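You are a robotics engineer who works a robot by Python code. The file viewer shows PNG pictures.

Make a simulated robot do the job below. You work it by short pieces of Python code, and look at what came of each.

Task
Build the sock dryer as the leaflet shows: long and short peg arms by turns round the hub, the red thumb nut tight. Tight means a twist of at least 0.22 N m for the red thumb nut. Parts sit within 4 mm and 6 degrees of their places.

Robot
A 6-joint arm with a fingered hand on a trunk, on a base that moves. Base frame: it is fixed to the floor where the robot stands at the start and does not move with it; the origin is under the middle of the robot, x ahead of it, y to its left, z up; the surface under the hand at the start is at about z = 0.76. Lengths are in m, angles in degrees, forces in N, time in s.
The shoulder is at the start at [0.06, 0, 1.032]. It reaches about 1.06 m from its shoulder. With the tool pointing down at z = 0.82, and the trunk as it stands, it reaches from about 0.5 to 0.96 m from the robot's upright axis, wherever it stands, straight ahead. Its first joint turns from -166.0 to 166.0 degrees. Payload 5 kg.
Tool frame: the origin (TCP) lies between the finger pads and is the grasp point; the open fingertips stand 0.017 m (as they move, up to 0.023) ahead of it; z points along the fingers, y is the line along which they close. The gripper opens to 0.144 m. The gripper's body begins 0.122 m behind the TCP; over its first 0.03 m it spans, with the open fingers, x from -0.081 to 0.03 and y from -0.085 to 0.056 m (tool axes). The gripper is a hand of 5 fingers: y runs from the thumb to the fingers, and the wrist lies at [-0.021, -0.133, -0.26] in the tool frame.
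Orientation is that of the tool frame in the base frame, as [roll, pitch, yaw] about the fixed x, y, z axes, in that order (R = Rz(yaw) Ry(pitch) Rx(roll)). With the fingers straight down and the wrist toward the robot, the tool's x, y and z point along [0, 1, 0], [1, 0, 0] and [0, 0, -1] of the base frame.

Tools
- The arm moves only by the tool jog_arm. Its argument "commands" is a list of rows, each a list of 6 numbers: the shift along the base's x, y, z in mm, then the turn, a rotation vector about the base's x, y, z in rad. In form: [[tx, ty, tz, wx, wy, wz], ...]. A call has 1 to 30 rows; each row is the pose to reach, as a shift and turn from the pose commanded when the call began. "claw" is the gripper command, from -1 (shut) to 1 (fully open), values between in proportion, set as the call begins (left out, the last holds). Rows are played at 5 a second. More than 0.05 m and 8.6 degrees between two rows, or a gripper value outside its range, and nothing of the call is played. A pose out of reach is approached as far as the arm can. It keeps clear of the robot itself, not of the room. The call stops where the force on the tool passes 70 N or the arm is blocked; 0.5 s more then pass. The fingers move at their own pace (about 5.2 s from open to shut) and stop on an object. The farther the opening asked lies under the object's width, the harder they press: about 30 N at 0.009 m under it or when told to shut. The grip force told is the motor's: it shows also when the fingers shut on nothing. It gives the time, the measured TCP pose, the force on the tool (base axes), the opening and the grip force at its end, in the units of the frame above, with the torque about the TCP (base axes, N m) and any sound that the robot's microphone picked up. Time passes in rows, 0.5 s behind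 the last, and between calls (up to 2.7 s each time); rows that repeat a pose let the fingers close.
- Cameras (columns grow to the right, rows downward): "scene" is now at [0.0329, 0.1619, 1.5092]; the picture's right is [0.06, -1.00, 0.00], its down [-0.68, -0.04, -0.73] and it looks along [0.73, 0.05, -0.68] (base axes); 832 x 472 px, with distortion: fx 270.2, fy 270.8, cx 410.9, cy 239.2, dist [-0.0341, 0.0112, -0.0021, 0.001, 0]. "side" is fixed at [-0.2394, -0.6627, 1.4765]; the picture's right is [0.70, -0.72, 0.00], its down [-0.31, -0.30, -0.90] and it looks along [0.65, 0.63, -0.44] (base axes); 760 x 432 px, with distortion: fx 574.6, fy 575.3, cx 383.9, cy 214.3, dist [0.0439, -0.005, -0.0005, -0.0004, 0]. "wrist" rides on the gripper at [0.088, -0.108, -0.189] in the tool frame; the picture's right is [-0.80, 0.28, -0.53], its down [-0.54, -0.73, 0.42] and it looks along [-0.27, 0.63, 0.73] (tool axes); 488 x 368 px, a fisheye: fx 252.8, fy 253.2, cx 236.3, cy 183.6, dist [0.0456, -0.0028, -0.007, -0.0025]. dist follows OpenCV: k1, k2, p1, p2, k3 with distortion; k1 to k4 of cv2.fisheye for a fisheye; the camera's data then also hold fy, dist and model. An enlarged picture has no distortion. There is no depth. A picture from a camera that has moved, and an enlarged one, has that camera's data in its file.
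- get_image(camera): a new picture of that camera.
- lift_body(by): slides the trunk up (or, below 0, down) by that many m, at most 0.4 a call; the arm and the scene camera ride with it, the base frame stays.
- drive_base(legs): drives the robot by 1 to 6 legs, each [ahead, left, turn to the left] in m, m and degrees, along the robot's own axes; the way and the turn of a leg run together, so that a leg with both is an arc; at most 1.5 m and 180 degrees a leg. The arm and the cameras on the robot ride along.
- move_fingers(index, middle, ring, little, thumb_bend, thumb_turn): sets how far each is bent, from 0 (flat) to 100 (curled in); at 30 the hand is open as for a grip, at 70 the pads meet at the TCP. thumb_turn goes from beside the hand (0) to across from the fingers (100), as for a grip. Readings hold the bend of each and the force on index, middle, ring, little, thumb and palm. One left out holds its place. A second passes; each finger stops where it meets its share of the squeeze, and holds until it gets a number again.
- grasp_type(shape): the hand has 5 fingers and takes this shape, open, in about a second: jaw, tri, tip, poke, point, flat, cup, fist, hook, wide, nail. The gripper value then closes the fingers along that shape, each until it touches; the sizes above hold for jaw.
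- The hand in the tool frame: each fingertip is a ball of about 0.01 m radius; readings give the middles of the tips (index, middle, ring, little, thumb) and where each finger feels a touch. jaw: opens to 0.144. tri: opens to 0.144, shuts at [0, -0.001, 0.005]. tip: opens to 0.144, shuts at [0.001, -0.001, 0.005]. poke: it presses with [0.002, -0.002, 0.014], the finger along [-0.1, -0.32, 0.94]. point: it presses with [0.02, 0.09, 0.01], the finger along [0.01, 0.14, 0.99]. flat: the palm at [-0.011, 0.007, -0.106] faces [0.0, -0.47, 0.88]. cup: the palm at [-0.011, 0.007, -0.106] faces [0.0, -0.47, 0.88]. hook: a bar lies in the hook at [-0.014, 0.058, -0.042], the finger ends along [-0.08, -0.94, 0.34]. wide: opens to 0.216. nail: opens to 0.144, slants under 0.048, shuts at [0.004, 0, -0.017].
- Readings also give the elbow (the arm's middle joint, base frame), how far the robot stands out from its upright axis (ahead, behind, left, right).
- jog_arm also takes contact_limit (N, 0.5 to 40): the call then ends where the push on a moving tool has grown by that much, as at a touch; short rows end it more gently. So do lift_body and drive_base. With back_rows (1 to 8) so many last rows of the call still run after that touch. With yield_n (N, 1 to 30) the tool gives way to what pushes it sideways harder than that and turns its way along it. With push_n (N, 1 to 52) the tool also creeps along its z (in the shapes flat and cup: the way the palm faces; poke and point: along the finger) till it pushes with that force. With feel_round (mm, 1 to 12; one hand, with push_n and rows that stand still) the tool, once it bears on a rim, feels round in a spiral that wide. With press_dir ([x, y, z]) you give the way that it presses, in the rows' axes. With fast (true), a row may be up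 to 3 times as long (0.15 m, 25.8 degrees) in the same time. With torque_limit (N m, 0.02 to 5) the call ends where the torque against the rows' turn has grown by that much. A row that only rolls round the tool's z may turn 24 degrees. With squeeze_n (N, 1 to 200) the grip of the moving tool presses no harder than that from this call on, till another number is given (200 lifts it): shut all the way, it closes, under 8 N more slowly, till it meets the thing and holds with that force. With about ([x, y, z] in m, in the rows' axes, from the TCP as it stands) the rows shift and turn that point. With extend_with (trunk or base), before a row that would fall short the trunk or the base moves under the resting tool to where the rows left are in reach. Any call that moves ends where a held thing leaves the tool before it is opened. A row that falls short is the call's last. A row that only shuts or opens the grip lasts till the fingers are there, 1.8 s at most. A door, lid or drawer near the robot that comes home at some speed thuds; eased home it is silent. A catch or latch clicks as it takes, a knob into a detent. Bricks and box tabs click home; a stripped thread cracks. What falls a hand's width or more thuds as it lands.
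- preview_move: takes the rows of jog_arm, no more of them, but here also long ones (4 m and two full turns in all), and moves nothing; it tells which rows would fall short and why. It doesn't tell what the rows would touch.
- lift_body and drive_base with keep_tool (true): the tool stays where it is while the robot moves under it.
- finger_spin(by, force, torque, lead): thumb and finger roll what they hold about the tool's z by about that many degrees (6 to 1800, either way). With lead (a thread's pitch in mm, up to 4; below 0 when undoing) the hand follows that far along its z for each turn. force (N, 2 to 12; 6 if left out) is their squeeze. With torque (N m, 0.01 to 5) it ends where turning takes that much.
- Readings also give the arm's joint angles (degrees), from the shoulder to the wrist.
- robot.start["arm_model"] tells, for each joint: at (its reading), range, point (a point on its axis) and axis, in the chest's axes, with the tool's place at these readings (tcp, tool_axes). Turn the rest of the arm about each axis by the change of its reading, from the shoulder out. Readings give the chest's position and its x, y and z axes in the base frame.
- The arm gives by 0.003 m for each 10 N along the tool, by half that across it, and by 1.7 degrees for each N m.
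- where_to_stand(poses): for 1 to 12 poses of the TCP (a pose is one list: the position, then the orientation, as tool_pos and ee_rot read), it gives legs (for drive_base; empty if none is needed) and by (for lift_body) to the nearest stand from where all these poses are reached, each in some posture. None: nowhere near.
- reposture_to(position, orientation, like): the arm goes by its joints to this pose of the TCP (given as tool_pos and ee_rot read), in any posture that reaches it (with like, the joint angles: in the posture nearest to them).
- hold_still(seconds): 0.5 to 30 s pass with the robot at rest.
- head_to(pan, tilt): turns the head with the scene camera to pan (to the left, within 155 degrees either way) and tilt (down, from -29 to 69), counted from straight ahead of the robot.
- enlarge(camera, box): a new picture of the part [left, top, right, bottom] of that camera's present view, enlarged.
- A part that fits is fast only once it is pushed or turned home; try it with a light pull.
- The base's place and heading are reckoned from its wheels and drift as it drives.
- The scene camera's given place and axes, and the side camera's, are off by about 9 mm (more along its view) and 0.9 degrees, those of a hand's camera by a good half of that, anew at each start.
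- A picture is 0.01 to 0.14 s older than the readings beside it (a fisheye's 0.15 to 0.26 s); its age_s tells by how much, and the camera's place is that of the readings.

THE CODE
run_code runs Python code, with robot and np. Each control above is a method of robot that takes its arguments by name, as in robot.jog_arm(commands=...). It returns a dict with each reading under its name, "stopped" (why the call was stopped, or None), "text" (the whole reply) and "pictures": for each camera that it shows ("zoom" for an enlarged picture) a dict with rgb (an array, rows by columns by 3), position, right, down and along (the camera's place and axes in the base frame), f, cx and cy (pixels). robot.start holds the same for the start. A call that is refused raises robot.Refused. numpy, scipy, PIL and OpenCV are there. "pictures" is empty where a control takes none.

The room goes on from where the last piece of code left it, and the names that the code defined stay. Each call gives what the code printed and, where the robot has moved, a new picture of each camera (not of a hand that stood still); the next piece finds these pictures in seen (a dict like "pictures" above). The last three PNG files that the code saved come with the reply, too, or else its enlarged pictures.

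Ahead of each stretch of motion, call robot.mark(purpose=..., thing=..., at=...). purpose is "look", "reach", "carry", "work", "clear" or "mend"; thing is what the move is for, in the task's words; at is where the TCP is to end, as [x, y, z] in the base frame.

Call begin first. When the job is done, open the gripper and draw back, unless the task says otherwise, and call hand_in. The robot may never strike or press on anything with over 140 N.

Request:
begin()

```text
The code runs in /workdir/runs/start0.
t: 0.0
tool_pos: [0.5321, -0.0809, 0.9918]
ee_rot: [180.0, 0.0, 90.0]
force: [0.0, 0.8, 0.8]
ft_torque: [0.03, 0.03, 0.04]
grip_width: 0.1438
grip_force: 0.0
shape: jaw
bend: [30.0, 30.0, 30.0, 30.0, 30.0, 97.0]
finger forces: [0.0, 0.1, 0.0, 0.0, 0.0, 0.0]
fingertips: [[0.0091, 0.0803, 0.0058], [-0.0159, 0.0825, 0.0061], [-0.0392, 0.0827, 0.0002], [-0.0607, 0.0807, -0.0262], [-0.0001, -0.0828, 0.002]]
joint angles: [16.7, -12.2, 0.0, 126.4, 10.1, 36.4, -39.6]
elbow: [0.0245, 0.0114, 1.3877]
trunk travel left (down, up): [-0.441, 0.149]
robot x, y, heading: [0.0015, -0.0024, -0.0]
stands out: [0.64, 0.319, 0.319, 0.319]
chest position: [0.001, 0.0001, 1.0308]
chest axes: [[1.0, 0.0, -0.0004], [0.0, 1.0, -0.0002], [0.0004, 0.0002, 1.0]]
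head pan, tilt: [3.6, 42.8]
at 0 s; pictures: scene, wrist, side
```

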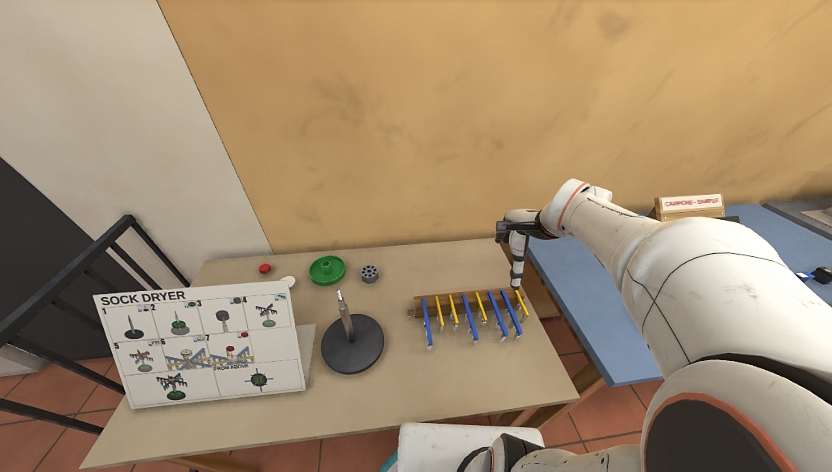

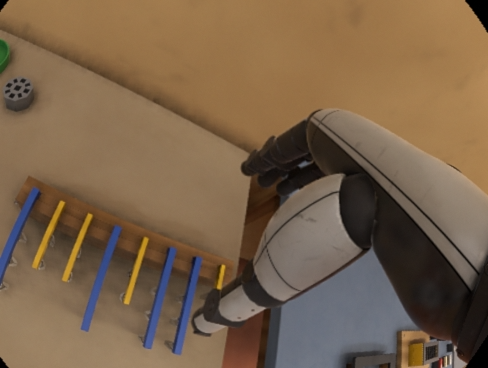

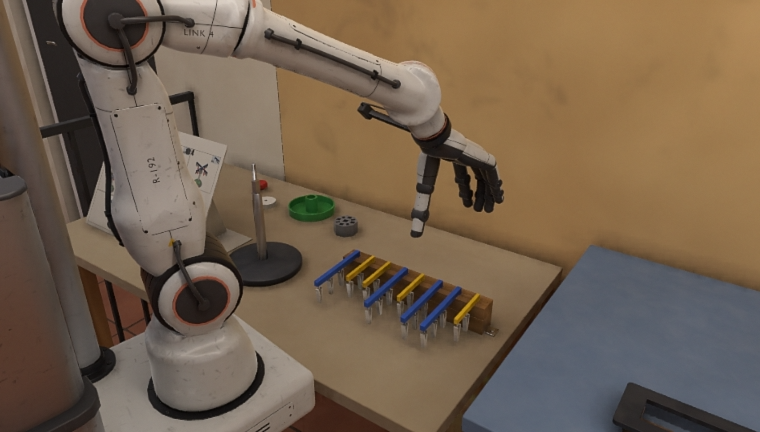

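```python
from PIL import Image
import json
def save(p,name,scale=1):
    im=Image.fromarray(p['rgb'] if isinstance(p,dict) else p)
    if scale!=1: im=im.resize((int(im.width*scale),int(im.height*scale)),Image.LANCZOS)
    im.save(name)
r=robot.enlarge(camera='scene',box=[85,275,315,415])
print(r.keys()); print(r['text']); print({k:(v if k!='rgb' else v.shape) for k,v in r['pictures']['zoom'].items()})
save(r['pictures']['zoom'],'a.png')
r=robot.enlarge(camera='scene',box=[95,290,205,350]); save(r['pictures']['zoom'],'b.png')
r=robot.enlarge(camera='scene',box=[190,285,300,345]); save(r['pictures']['zoom'],'c.png')
print(robot.start.keys()); print(robot.start['arm_model'])
```

```text
dict_keys(['stopped', 'text', '3.25 times; it has an f, cx and cy of its own', 'pictures'])
3.25 times; it has an f, cx and cy of its own
{'position': array([0.0329, 0.1619, 1.5092]), 'right': array([ 6.200e-02, -9.981e-01,  2.000e-04]), 'down': array([-0.6781, -0.0423, -0.7338]), 'along': array([ 0.7324,  0.0454, -0.6794]), 'f': 877.8, 'cx': 1118.9, 'cy': -117.1, 'age_s': 0.027, 'rgb': (474, 832, 3)}
dict_keys(['stopped', 'text', 't', 'tool_pos', 'ee_rot', 'force', 'ft_torque', 'grip_width', 'grip_force', 'shape', 'bend', 'finger forces', 'fingertips', 'joint angles', 'elbow', 'trunk travel left (down, up)', 'robot x, y, heading', 'stands out', 'chest position', 'chest axes', 'head pan, tilt', 'pictures', 'arm_model'])
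{'at': [16.74, -12.17, 0.0, 126.43, 10.09, 36.42, -39.6], 'range': [[-164.0, 164.0], [-84.0, 118.0], [0.0, 0.0], [2.0, 147.0], [-164.0, 164.0], [-164.0, 164.0], [-172.0, 172.0]], 'point': [[0.0596, -0.0002, -0.1714], [0.0595, -0.0002, 0.0003], [0.0381, 0.0062, 0.104], [0.0246, 0.0102, 0.3543], [0.1546, -0.0289, 0.3361], [0.3983, -0.1022, 0.2216], [0.4404, -0.1022, 0.1657]], 'axis': [[0.0004, 0.0002, -1.0], [0.288, 0.9576, 0.0003], [0.0, 0.0, 0.0], [0.288, 0.9576, 0.0003], [0.8733, -0.2625, -0.4105], [0.7419, 0.6671, -0.0667], [0.6022, 0.0002, -0.7983]], 'slides': [False, False, False, False, False, False, False], 'tcp': [0.5317, -0.0808, -0.0386], 'tool_axes': [[0.0001, 1.0, 0.0003], [1.0, -0.0001, 0.0005], [0.0005, 0.0003, -1.0]]}
at 0 s; pictures: a.png, b.png, c.png
```

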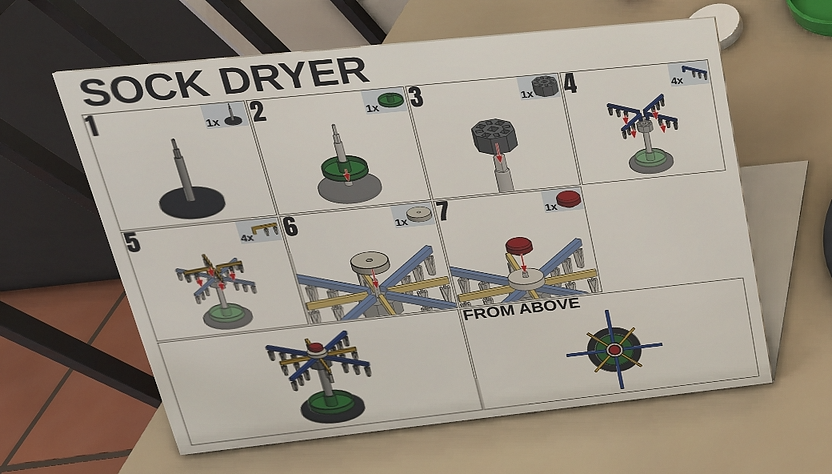

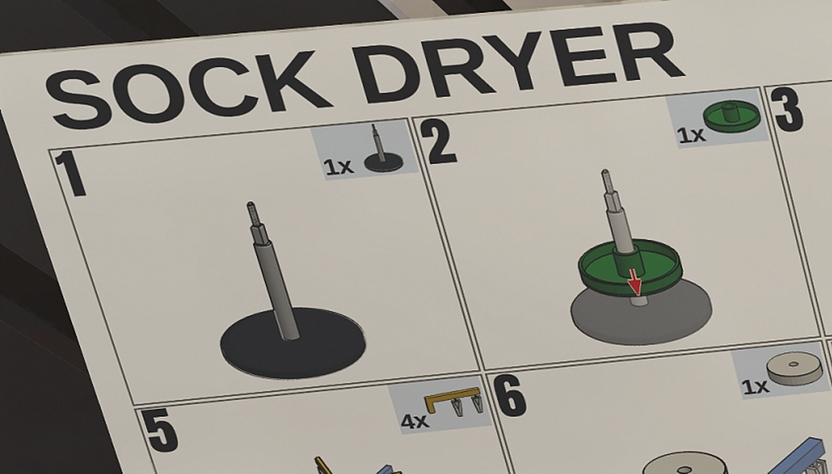

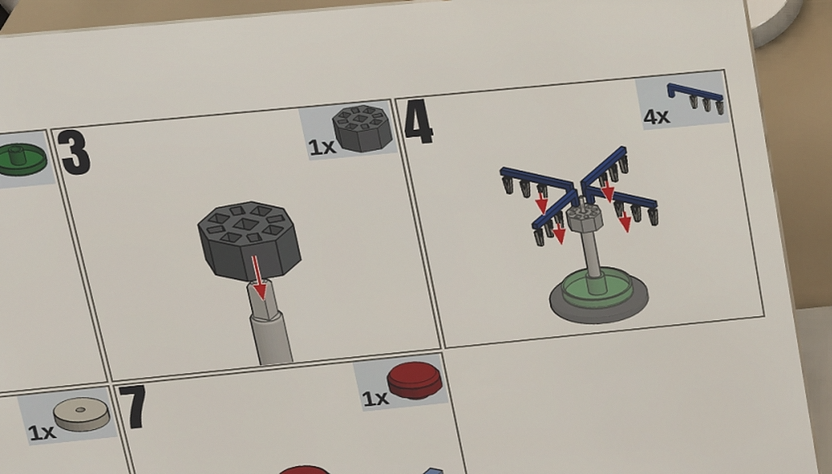

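```python
def zoom(cam,box,name=None):
    r=robot.enlarge(camera=cam,box=[int(round(b)) for b in box]); p=r['pictures']['zoom']
    if name: save(p,name)
    return p
zoom('scene',[110,330,215,385],'a.png')
zoom('scene',[195,325,295,380],'b.png')
zoom('scene',[150,360,290,410],'c.png')
```

```text
at 0 s; pictures: a.png, b.png, c.png
```

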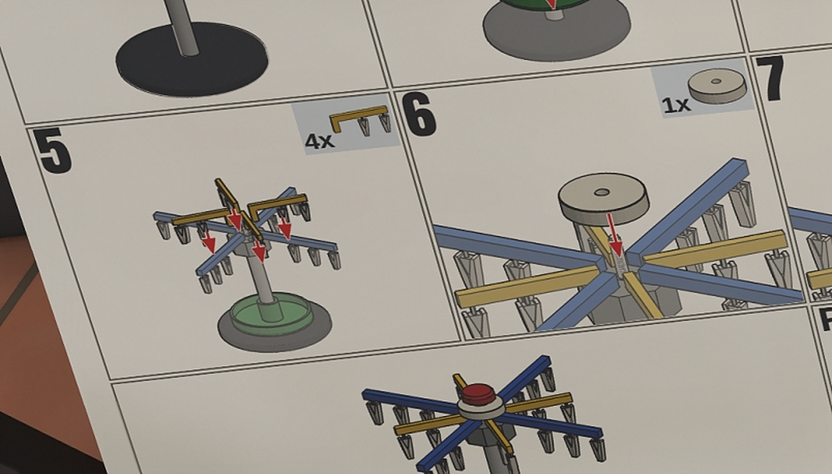

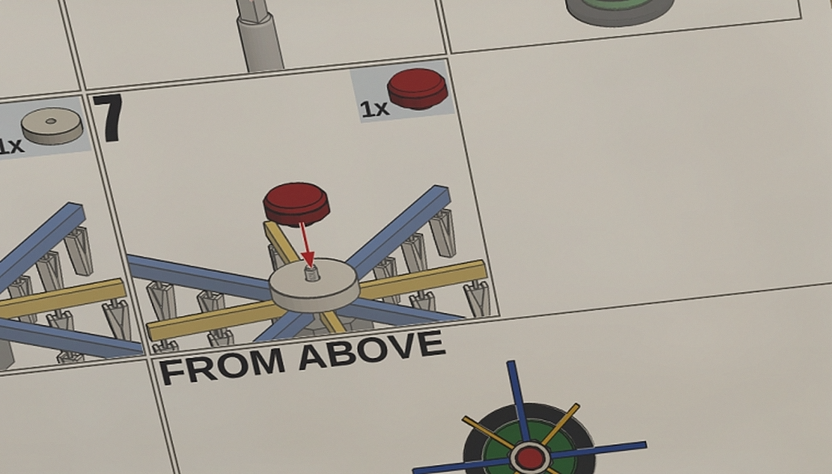

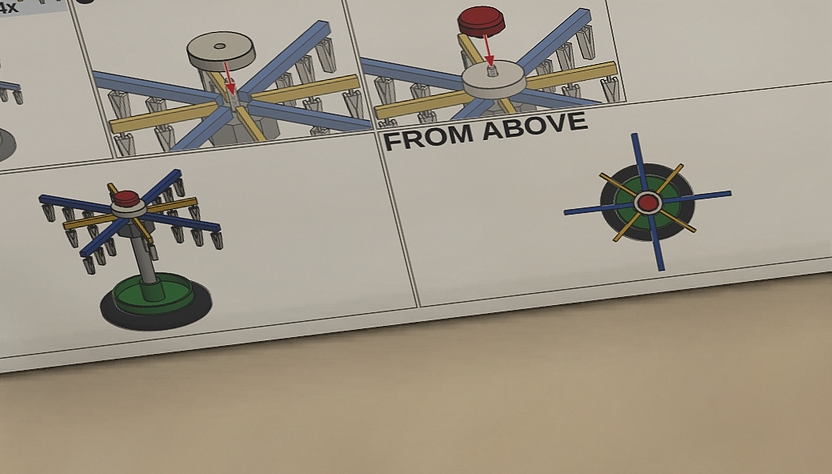

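```python
Z={}
Z['s1']=zoom('scene',[250,240,390,310],'a.png')
Z['s2']=zoom('scene',[290,280,420,380],'b.png')
Z['s3']=zoom('scene',[400,278,540,358],'c.png')
```

```text
at 0 s; pictures: a.png, b.png, c.png
```

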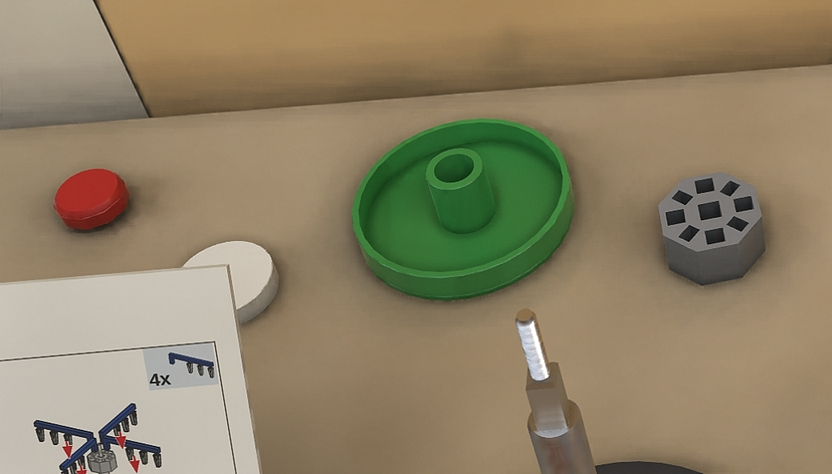

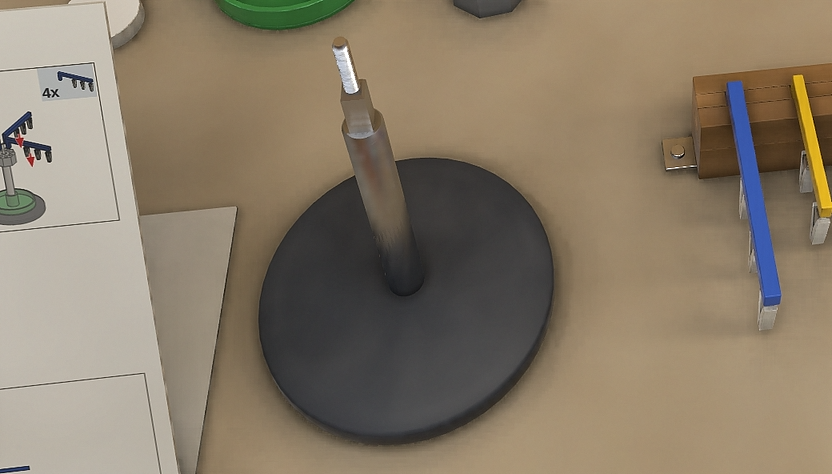

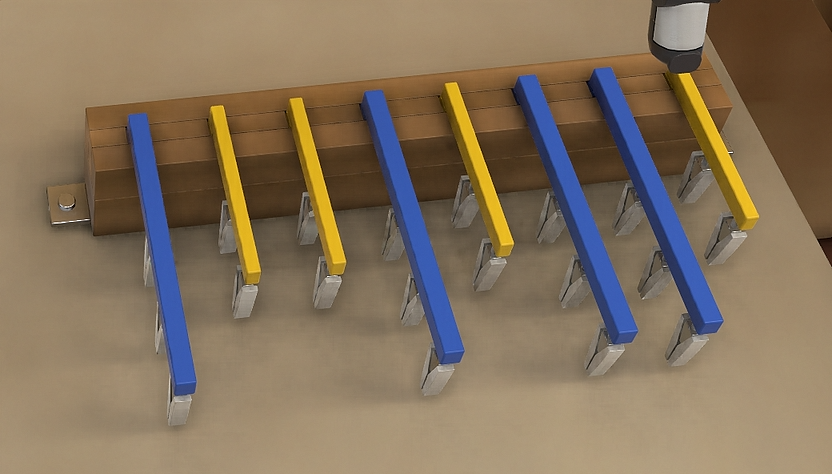

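```python
Z['d1']=zoom('side',[240,160,370,240],'a.png')
Z['d2']=zoom('side',[190,155,340,295],'b.png')
Z['d3']=zoom('side',[305,240,505,355],'c.png')
```

```text
at 0 s; pictures: a.png, b.png, c.png
```

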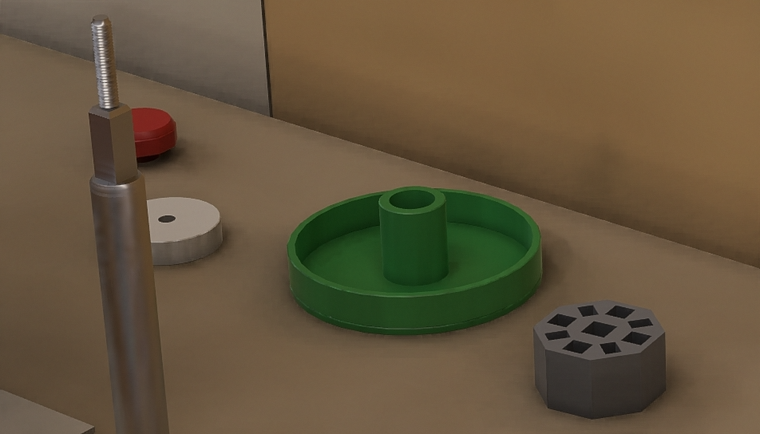

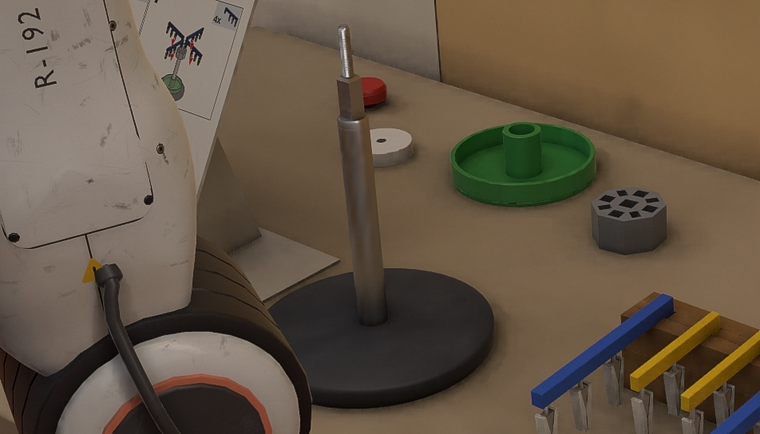

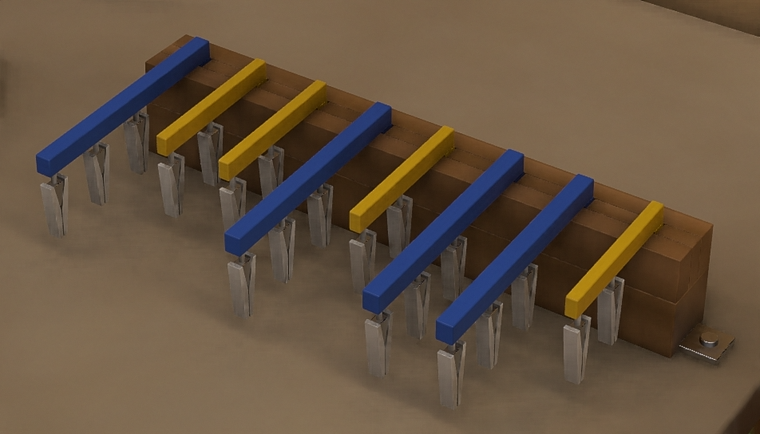

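```python
def crop(p,box,name,scale=4,grid=True,step=10):
    from PIL import ImageDraw
    rgb=p['rgb'] if isinstance(p,dict) else p
    im=Image.fromarray(rgb).crop(box); im=im.resize((im.width*scale,im.height*scale),Image.BICUBIC)
    if grid:
        d=ImageDraw.Draw(im)
        for x in range((box[0]//step+1)*step,box[2],step):
            X=(x-box[0]+0.5)*scale; d.line([(X,0),(X,6)],fill=(255,255,0))
            if x%(2*step)==0: d.text((X-8,8),str(x),fill=(255,255,0))
        for y in range((box[1]//step+1)*step,box[3],step):
            Y=(y-box[1]+0.5)*scale; d.line([(0,Y),(6,Y)],fill=(255,255,0))
            if y%(2*step)==0: d.text((8,Y-5),str(y),fill=(255,255,0))
    im.save(name)
for k,p in Z.items(): print(k,p['rgb'].shape,p['f'],p['cx'],p['cy'],p['position'],p['right'],p['down'],p['along'])
crop(Z['s1'],(640,160,790,295),'a.png',6)
crop(Z['d1'],(520,290,680,425),'b.png',6)
crop(Z['s1'],(490,295,620,460),'c.png',5)
print({k:(v if k!='rgb' else v.shape) for k,v in robot.start['pictures']['wrist'].items()})
```

```text
s1 (474, 832, 3) 1576.8 953.8 24.2 [0.0329 0.1619 1.5092] [ 6.200e-02 -9.981e-01  2.000e-04] [-0.6781 -0.0423 -0.7338] [ 0.7324  0.0454 -0.6794]
s2 (474, 832, 3) 1249.0 679.4 -188.7 [0.0329 0.1619 1.5092] [ 6.200e-02 -9.981e-01  2.000e-04] [-0.6781 -0.0423 -0.7338] [ 0.7324  0.0454 -0.6794]
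s3 (474, 832, 3) 1567.3 68.7 -225.1 [0.0329 0.1619 1.5092] [ 6.200e-02 -9.981e-01  2.000e-04] [-0.6781 -0.0423 -0.7338] [ 0.7324  0.0454 -0.6794]
d1 (434, 760, 3) 3123.7 807.6 294.6 [-0.2394 -0.6627  1.4765] [ 0.6956 -0.7184  0.    ] [-0.3147 -0.3047 -0.899 ] [ 0.6458  0.6254 -0.438 ]
d2 (434, 760, 3) 1786.3 747.8 183.8 [-0.2394 -0.6627  1.4765] [ 0.6956 -0.7184  0.    ] [-0.3147 -0.3047 -0.899 ] [ 0.6458  0.6254 -0.438 ]
d3 (434, 760, 3) 2177.7 300.2 -97.4 [-0.2394 -0.6627  1.4765] [ 0.6956 -0.7184  0.    ] [-0.3147 -0.3047 -0.899 ] [ 0.6458  0.6254 -0.438 ]
{'position': array([0.4238, 0.0084, 1.1791]), 'right': array([ 0.284 , -0.7961,  0.5344]), 'down': array([-0.7266, -0.5423, -0.4218]), 'along': array([ 0.6257, -0.2685, -0.7324]), 'f': 252.8, 'cx': 236.3, 'cy': 183.6, 'fy': 253.2, 'dist': array([ 0.0456, -0.0028, -0.007 , -0.0025]), 'model': 'fisheye', 'age_s': 0.167, 'rgb': (368, 488, 3)}
at 0 s; pictures: a.png, b.png, c.png
```

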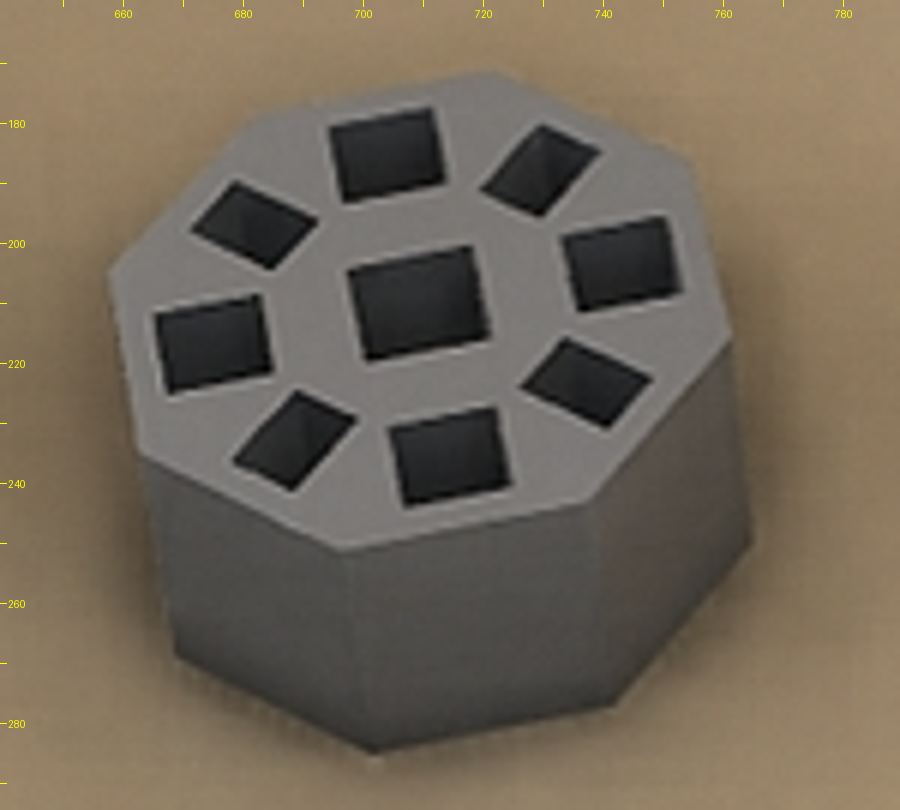

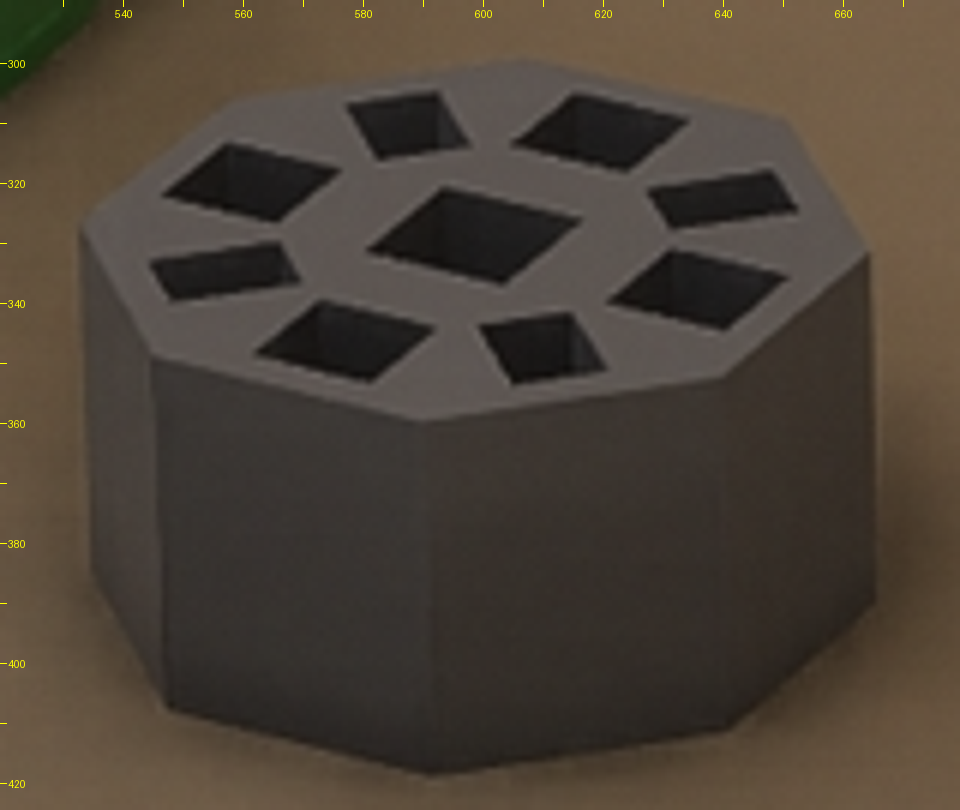

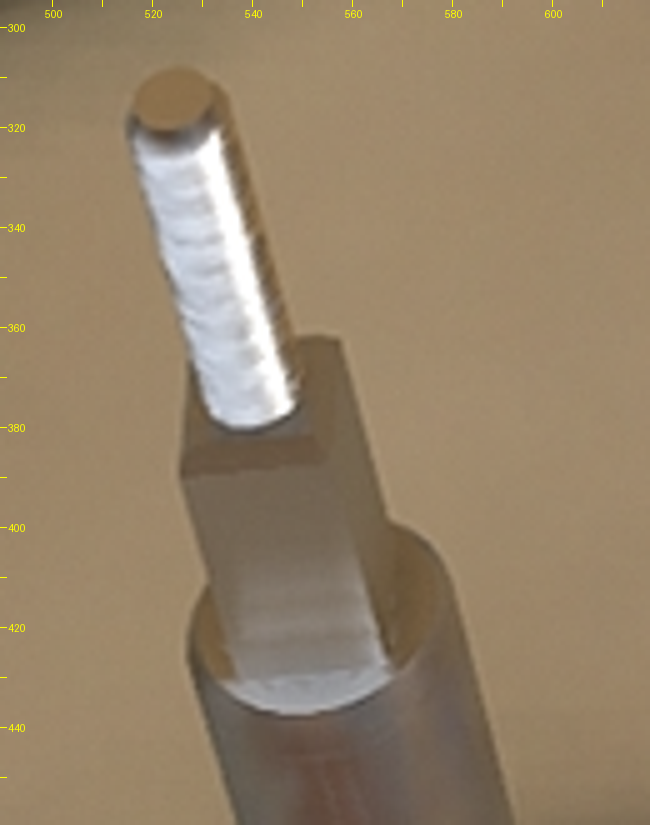

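```python
Z['w1']=zoom('wrist',[0,60,80,125],'a.png')
Z['w2']=zoom('wrist',[0,170,250,368],'b.png')
Z['d4']=zoom('side',[390,150,520,245],'c.png')
for k in ['w1','w2','d4']:
    p=Z[k];print(k,p['rgb'].shape,p['f'],p['cx'],p['cy'],p['position'],p['right'],p['down'],p['along'])
def ray(p,uv):
    d=np.array(p['along'])+np.array(p['right'])*(uv[0]-p['cx'])/p['f']+np.array(p['down'])*(uv[1]-p['cy'])/p['f']
    return np.array(p['position']),d/np.linalg.norm(d)
def tri(obs):
    A=np.zeros((3,3));b=np.zeros(3);R=[]
    for p,uv in obs:
        o,d=ray(p,uv);M=np.eye(3)-np.outer(d,d);A+=M;b+=M@o;R.append((o,M))
    X=np.linalg.solve(A,b)
    return X,[round(float(np.linalg.norm(M@(X-o))*1000),2) for o,M in R]
def onz(p,uv,z):
    o,d=ray(p,uv);return o+d*(z-o[2])/d[2]
def proj(p,X):
    X=np.asarray(X,float)-p['position'];z=X@p['along']
    return np.stack([p['cx']+p['f']*(X@p['right'])/z,p['cy']+p['f']*(X@p['down'])/z],-1)
np.set_printoptions(precision=4,suppress=True,linewidth=160)
print('hub',tri([(Z['s1'],(709.3,210)),(Z['d1'],(598.5,328.7))]))
print('post',tri([(Z['s1'],(524.5,314)),(Z['d1'],(101,17))]))
print('tray',tri([(Z['s1'],(454,167.5)),(Z['d1'],(412,199))]))
print('arm1 tip',tri([(Z['s3'],(185,383)),(Z['d3'],(43,159))]))
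print('arm8 tip',tri([(Z['s3'],(750,219)),(Z['d3'],(572,299))]))
```

```text
w1 (488, 488, 3) 664.7 959.3 582.7 [0.4238 0.0084 1.1791] [ 0.284  -0.7961  0.5344] [-0.7266 -0.5423 -0.4218] [ 0.6257 -0.2685 -0.7324]
w2 (488, 488, 3) 220.0 471.6 15.9 [0.4238 0.0084 1.1791] [ 0.284  -0.7961  0.5344] [-0.7266 -0.5423 -0.4218] [ 0.6257 -0.2685 -0.7324]
d4 (434, 760, 3) 2631.3 55.1 293.9 [-0.2394 -0.6627  1.4765] [ 0.6956 -0.7184  0.    ] [-0.3147 -0.3047 -0.899 ] [ 0.6458  0.6254 -0.438 ]
hub (array([0.6405, 0.3403, 0.8022]), [11.37, 11.37])
post (array([0.3888, 0.3421, 1.0322]), [8.33, 8.33])
tray (array([0.651 , 0.4925, 0.8186]), [12.36, 12.36])
arm1 tip (array([0.3705, 0.1282, 0.8375]), [7.01, 7.01])
arm8 tip (array([ 0.4751, -0.1485,  0.8306]), [7.4, 7.4])
at 0 s; pictures: a.png, b.png, c.png
```

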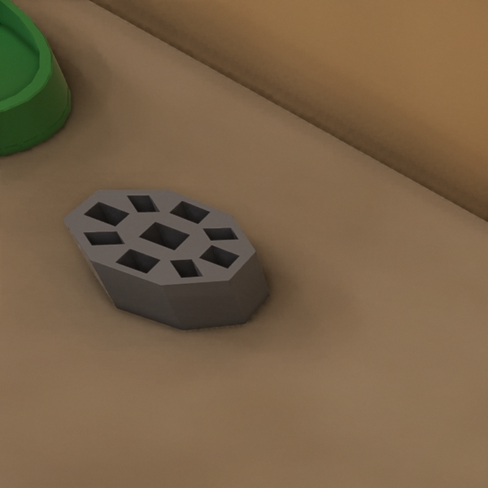

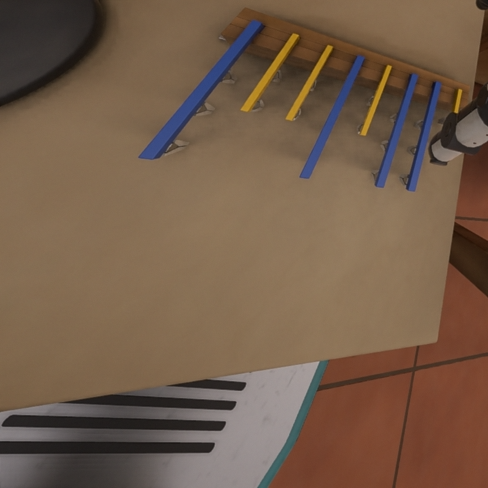

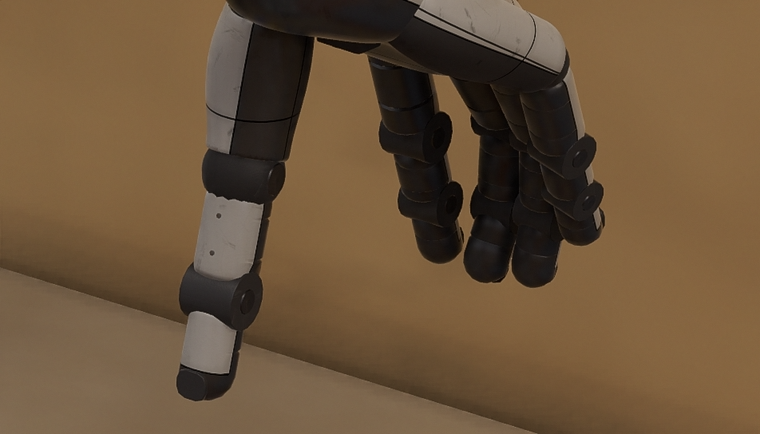

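```python
crop(Z['s3'],(30,70,430,440),'a.png',3)
crop(Z['s3'],(400,40,780,410),'b.png',3)
Z['w3']=zoom('wrist',[20,185,130,290],'c.png')
```

```text
at 0 s; pictures: a.png, b.png, c.png
```

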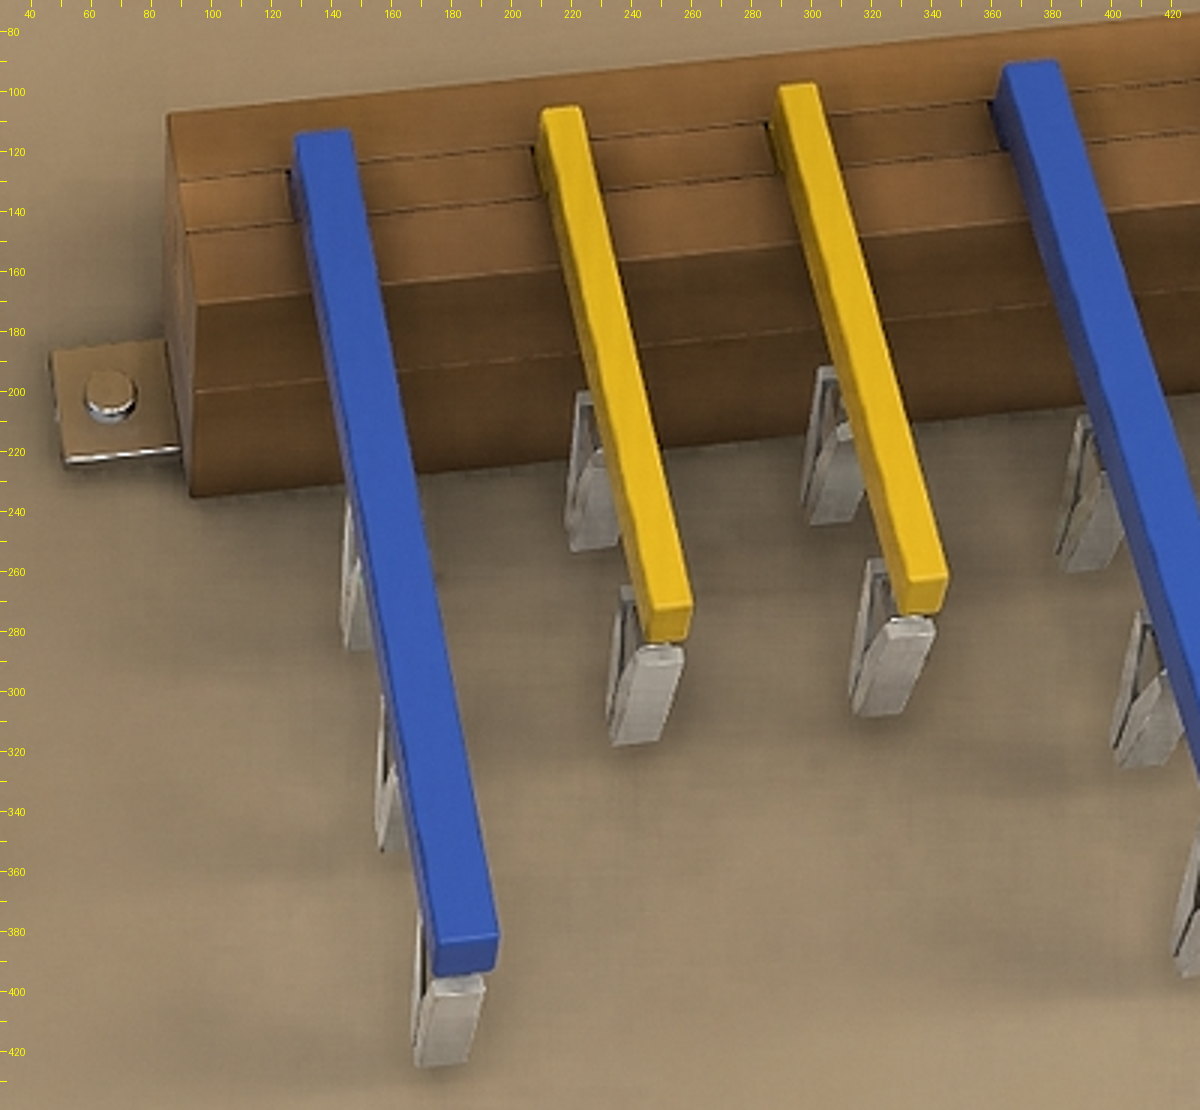

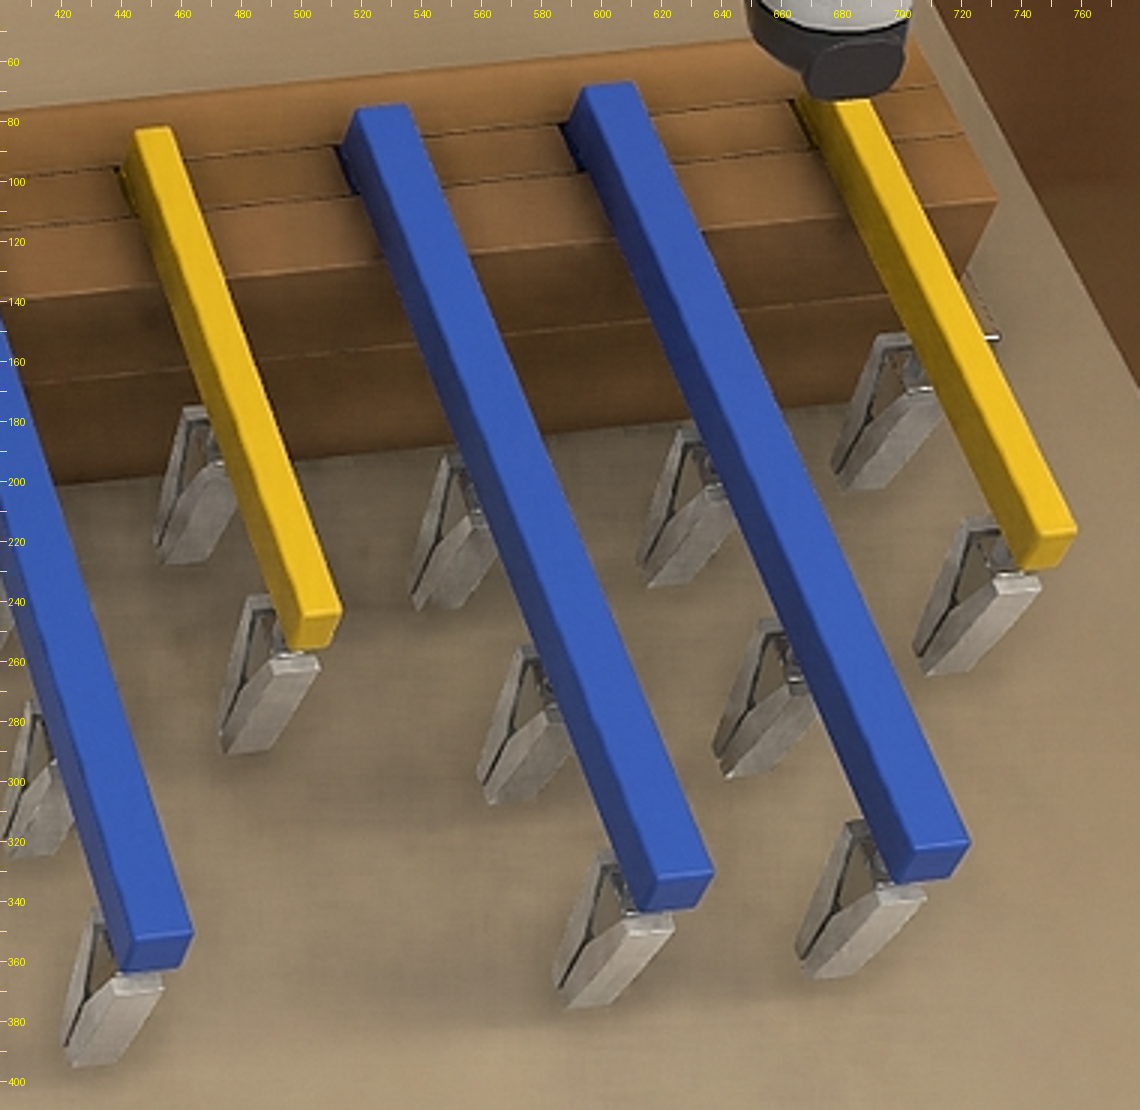

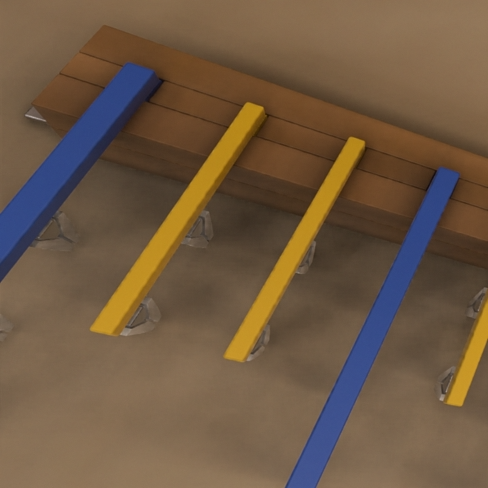

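```python
crop(Z['d3'],(20,20,420,330),'a.png',3)
crop(Z['d3'],(340,110,750,420),'b.png',3)
Z['w4']=zoom('wrist',[110,225,240,360],'c.png')
for k in ['w3','w4']:
    p=Z[k];print(k,p['rgb'].shape,p['f'],p['cx'],p['cy'])
```

```text
w3 (488, 488, 3) 654.1 777.7 50.8
w4 (488, 488, 3) 667.4 452.7 -110.2
at 0 s; pictures: a.png, b.png, c.png
```

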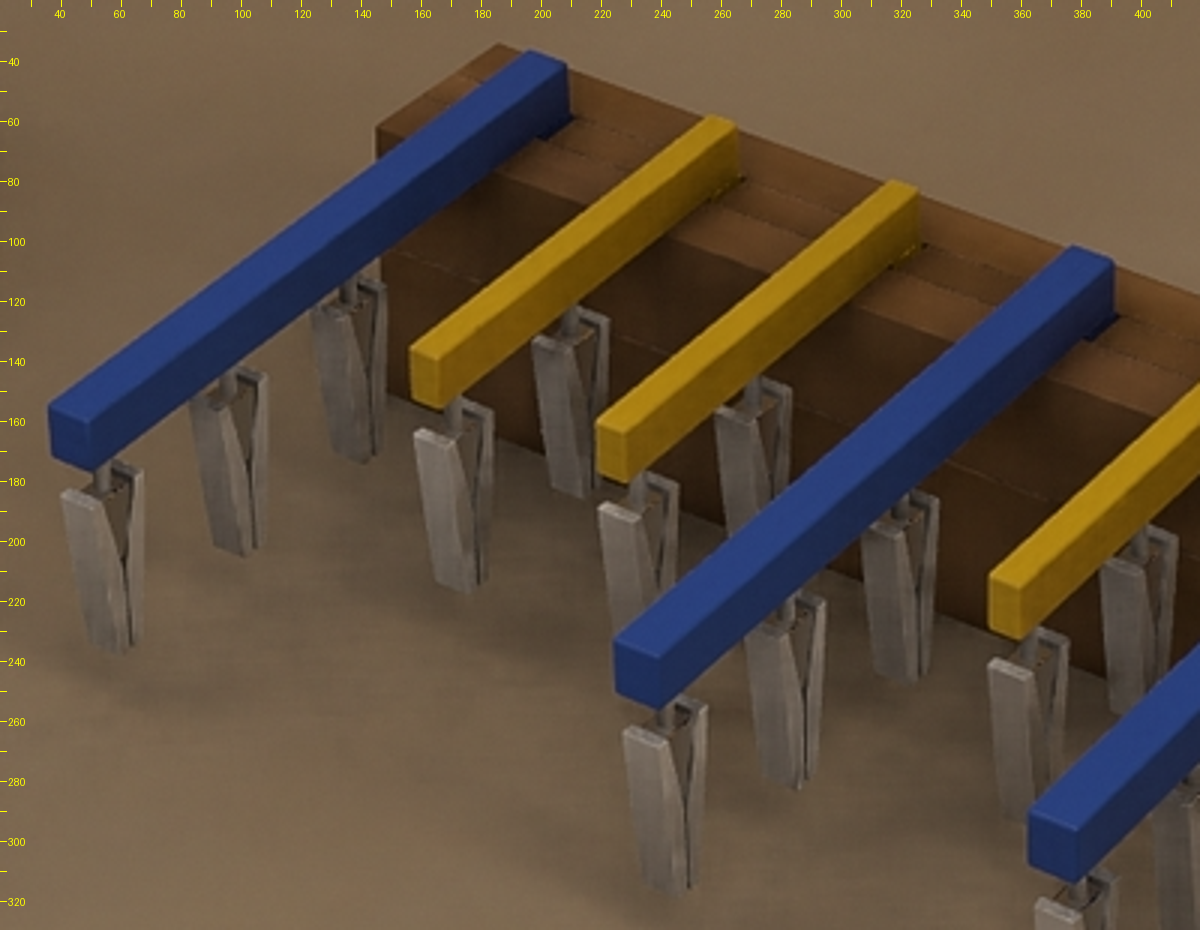

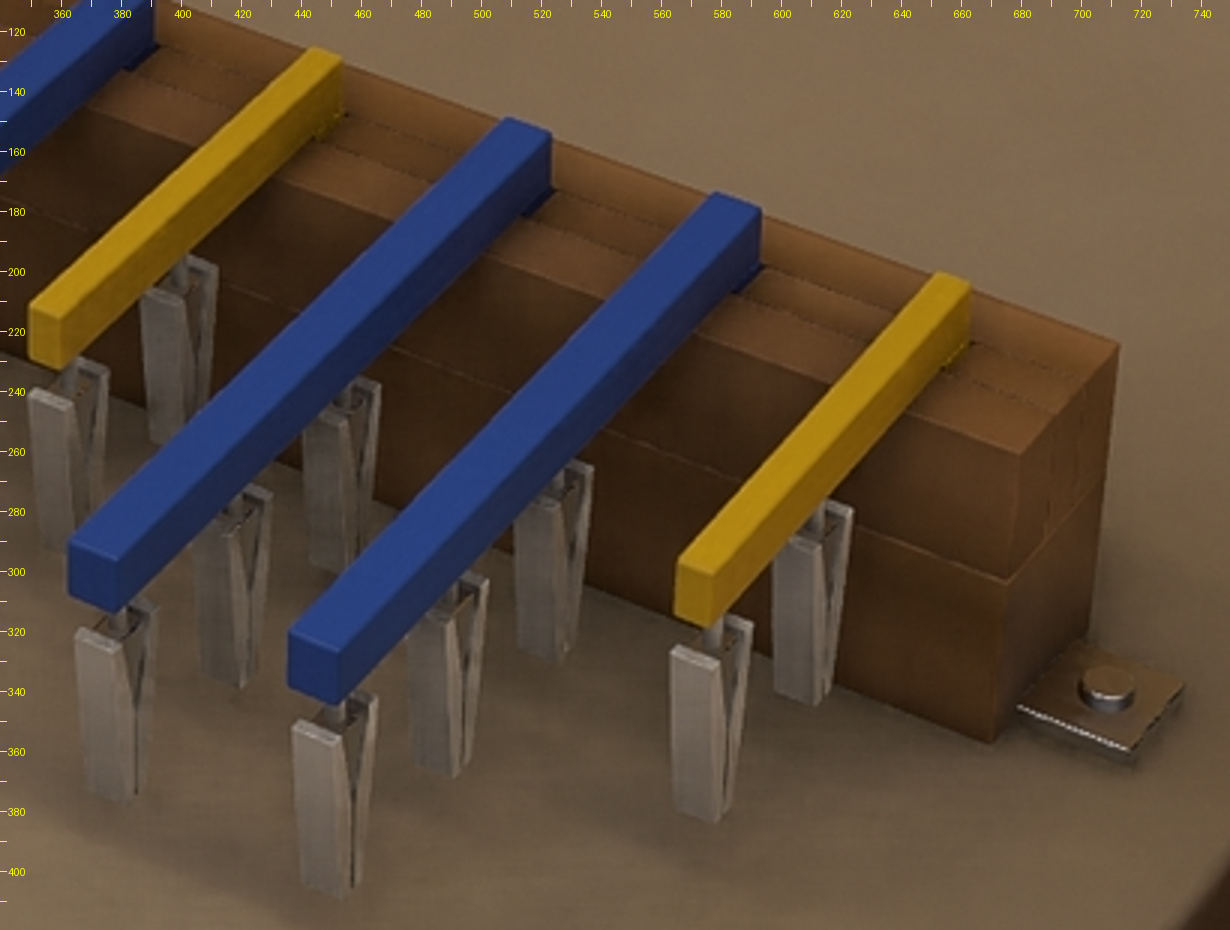

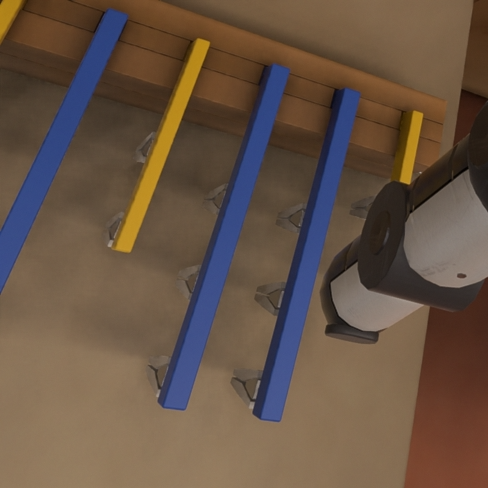

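```python
def sheet(items,name,scale=3,half=40,cols=4):
    # items: (picture, (u,v), label); tiles centred on (u,v) with a cross
    from PIL import ImageDraw
    W=2*half*scale;rows=(len(items)+cols-1)//cols
    S=Image.new('RGB',(W*min(cols,len(items)),W*rows))
    for i,(p,uv,lab) in enumerate(items):
        u,v=uv
        M=np.array([[scale,0,W/2-scale*u],[0,scale,W/2-scale*v]],float)
        t=Image.fromarray(cv2.warpAffine(p['rgb'],M,(W,W),flags=cv2.INTER_CUBIC))
        d=ImageDraw.Draw(t);c=W/2
        for a,b in [((c-12,c),(c-4,c)),((c+4,c),(c+12,c)),((c,c-12),(c,c-4)),((c,c+4),(c,c+12))]: d.line([a,b],fill=(255,0,0))
        d.text((3,3),lab,fill=(255,255,0));d.rectangle([0,0,W-1,W-1],outline=(0,0,0))
        S.paste(t,((i%cols)*W,(i//cols)*W))
    S.save(name)
import cv2
Z['s4']=zoom('scene',[470,215,600,290])
Z['s5']=zoom('scene',[520,360,640,430])
Z['s6']=zoom('scene',[150,235,290,310])
Z['d5']=zoom('side',[500,230,626,300])
Z['d6']=zoom('side',[160,110,286,182])
Z['w5']=zoom('wrist',[225,125,305,205])
Z['w6']=zoom('wrist',[180,285,260,365])
def stack(ps,name,cols=2):
    W=max(p['rgb'].shape[1] for p in ps);H=max(p['rgb'].shape[0] for p in ps)
    S=Image.new('RGB',(W*cols,H*((len(ps)+cols-1)//cols)))
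    for i,p in enumerate(ps): S.paste(Image.fromarray(p['rgb']),((i%cols)*W,(i//cols)*H))
    S.save(name)
stack([Z['s4'],Z['s5'],Z['s6']],'a.png',1)
stack([Z['d5'],Z['d6']],'b.png',1)
stack([Z['w5'],Z['w6']],'c.png',2)
```

```text
at 0 s; pictures: a.png, b.png, c.png
```

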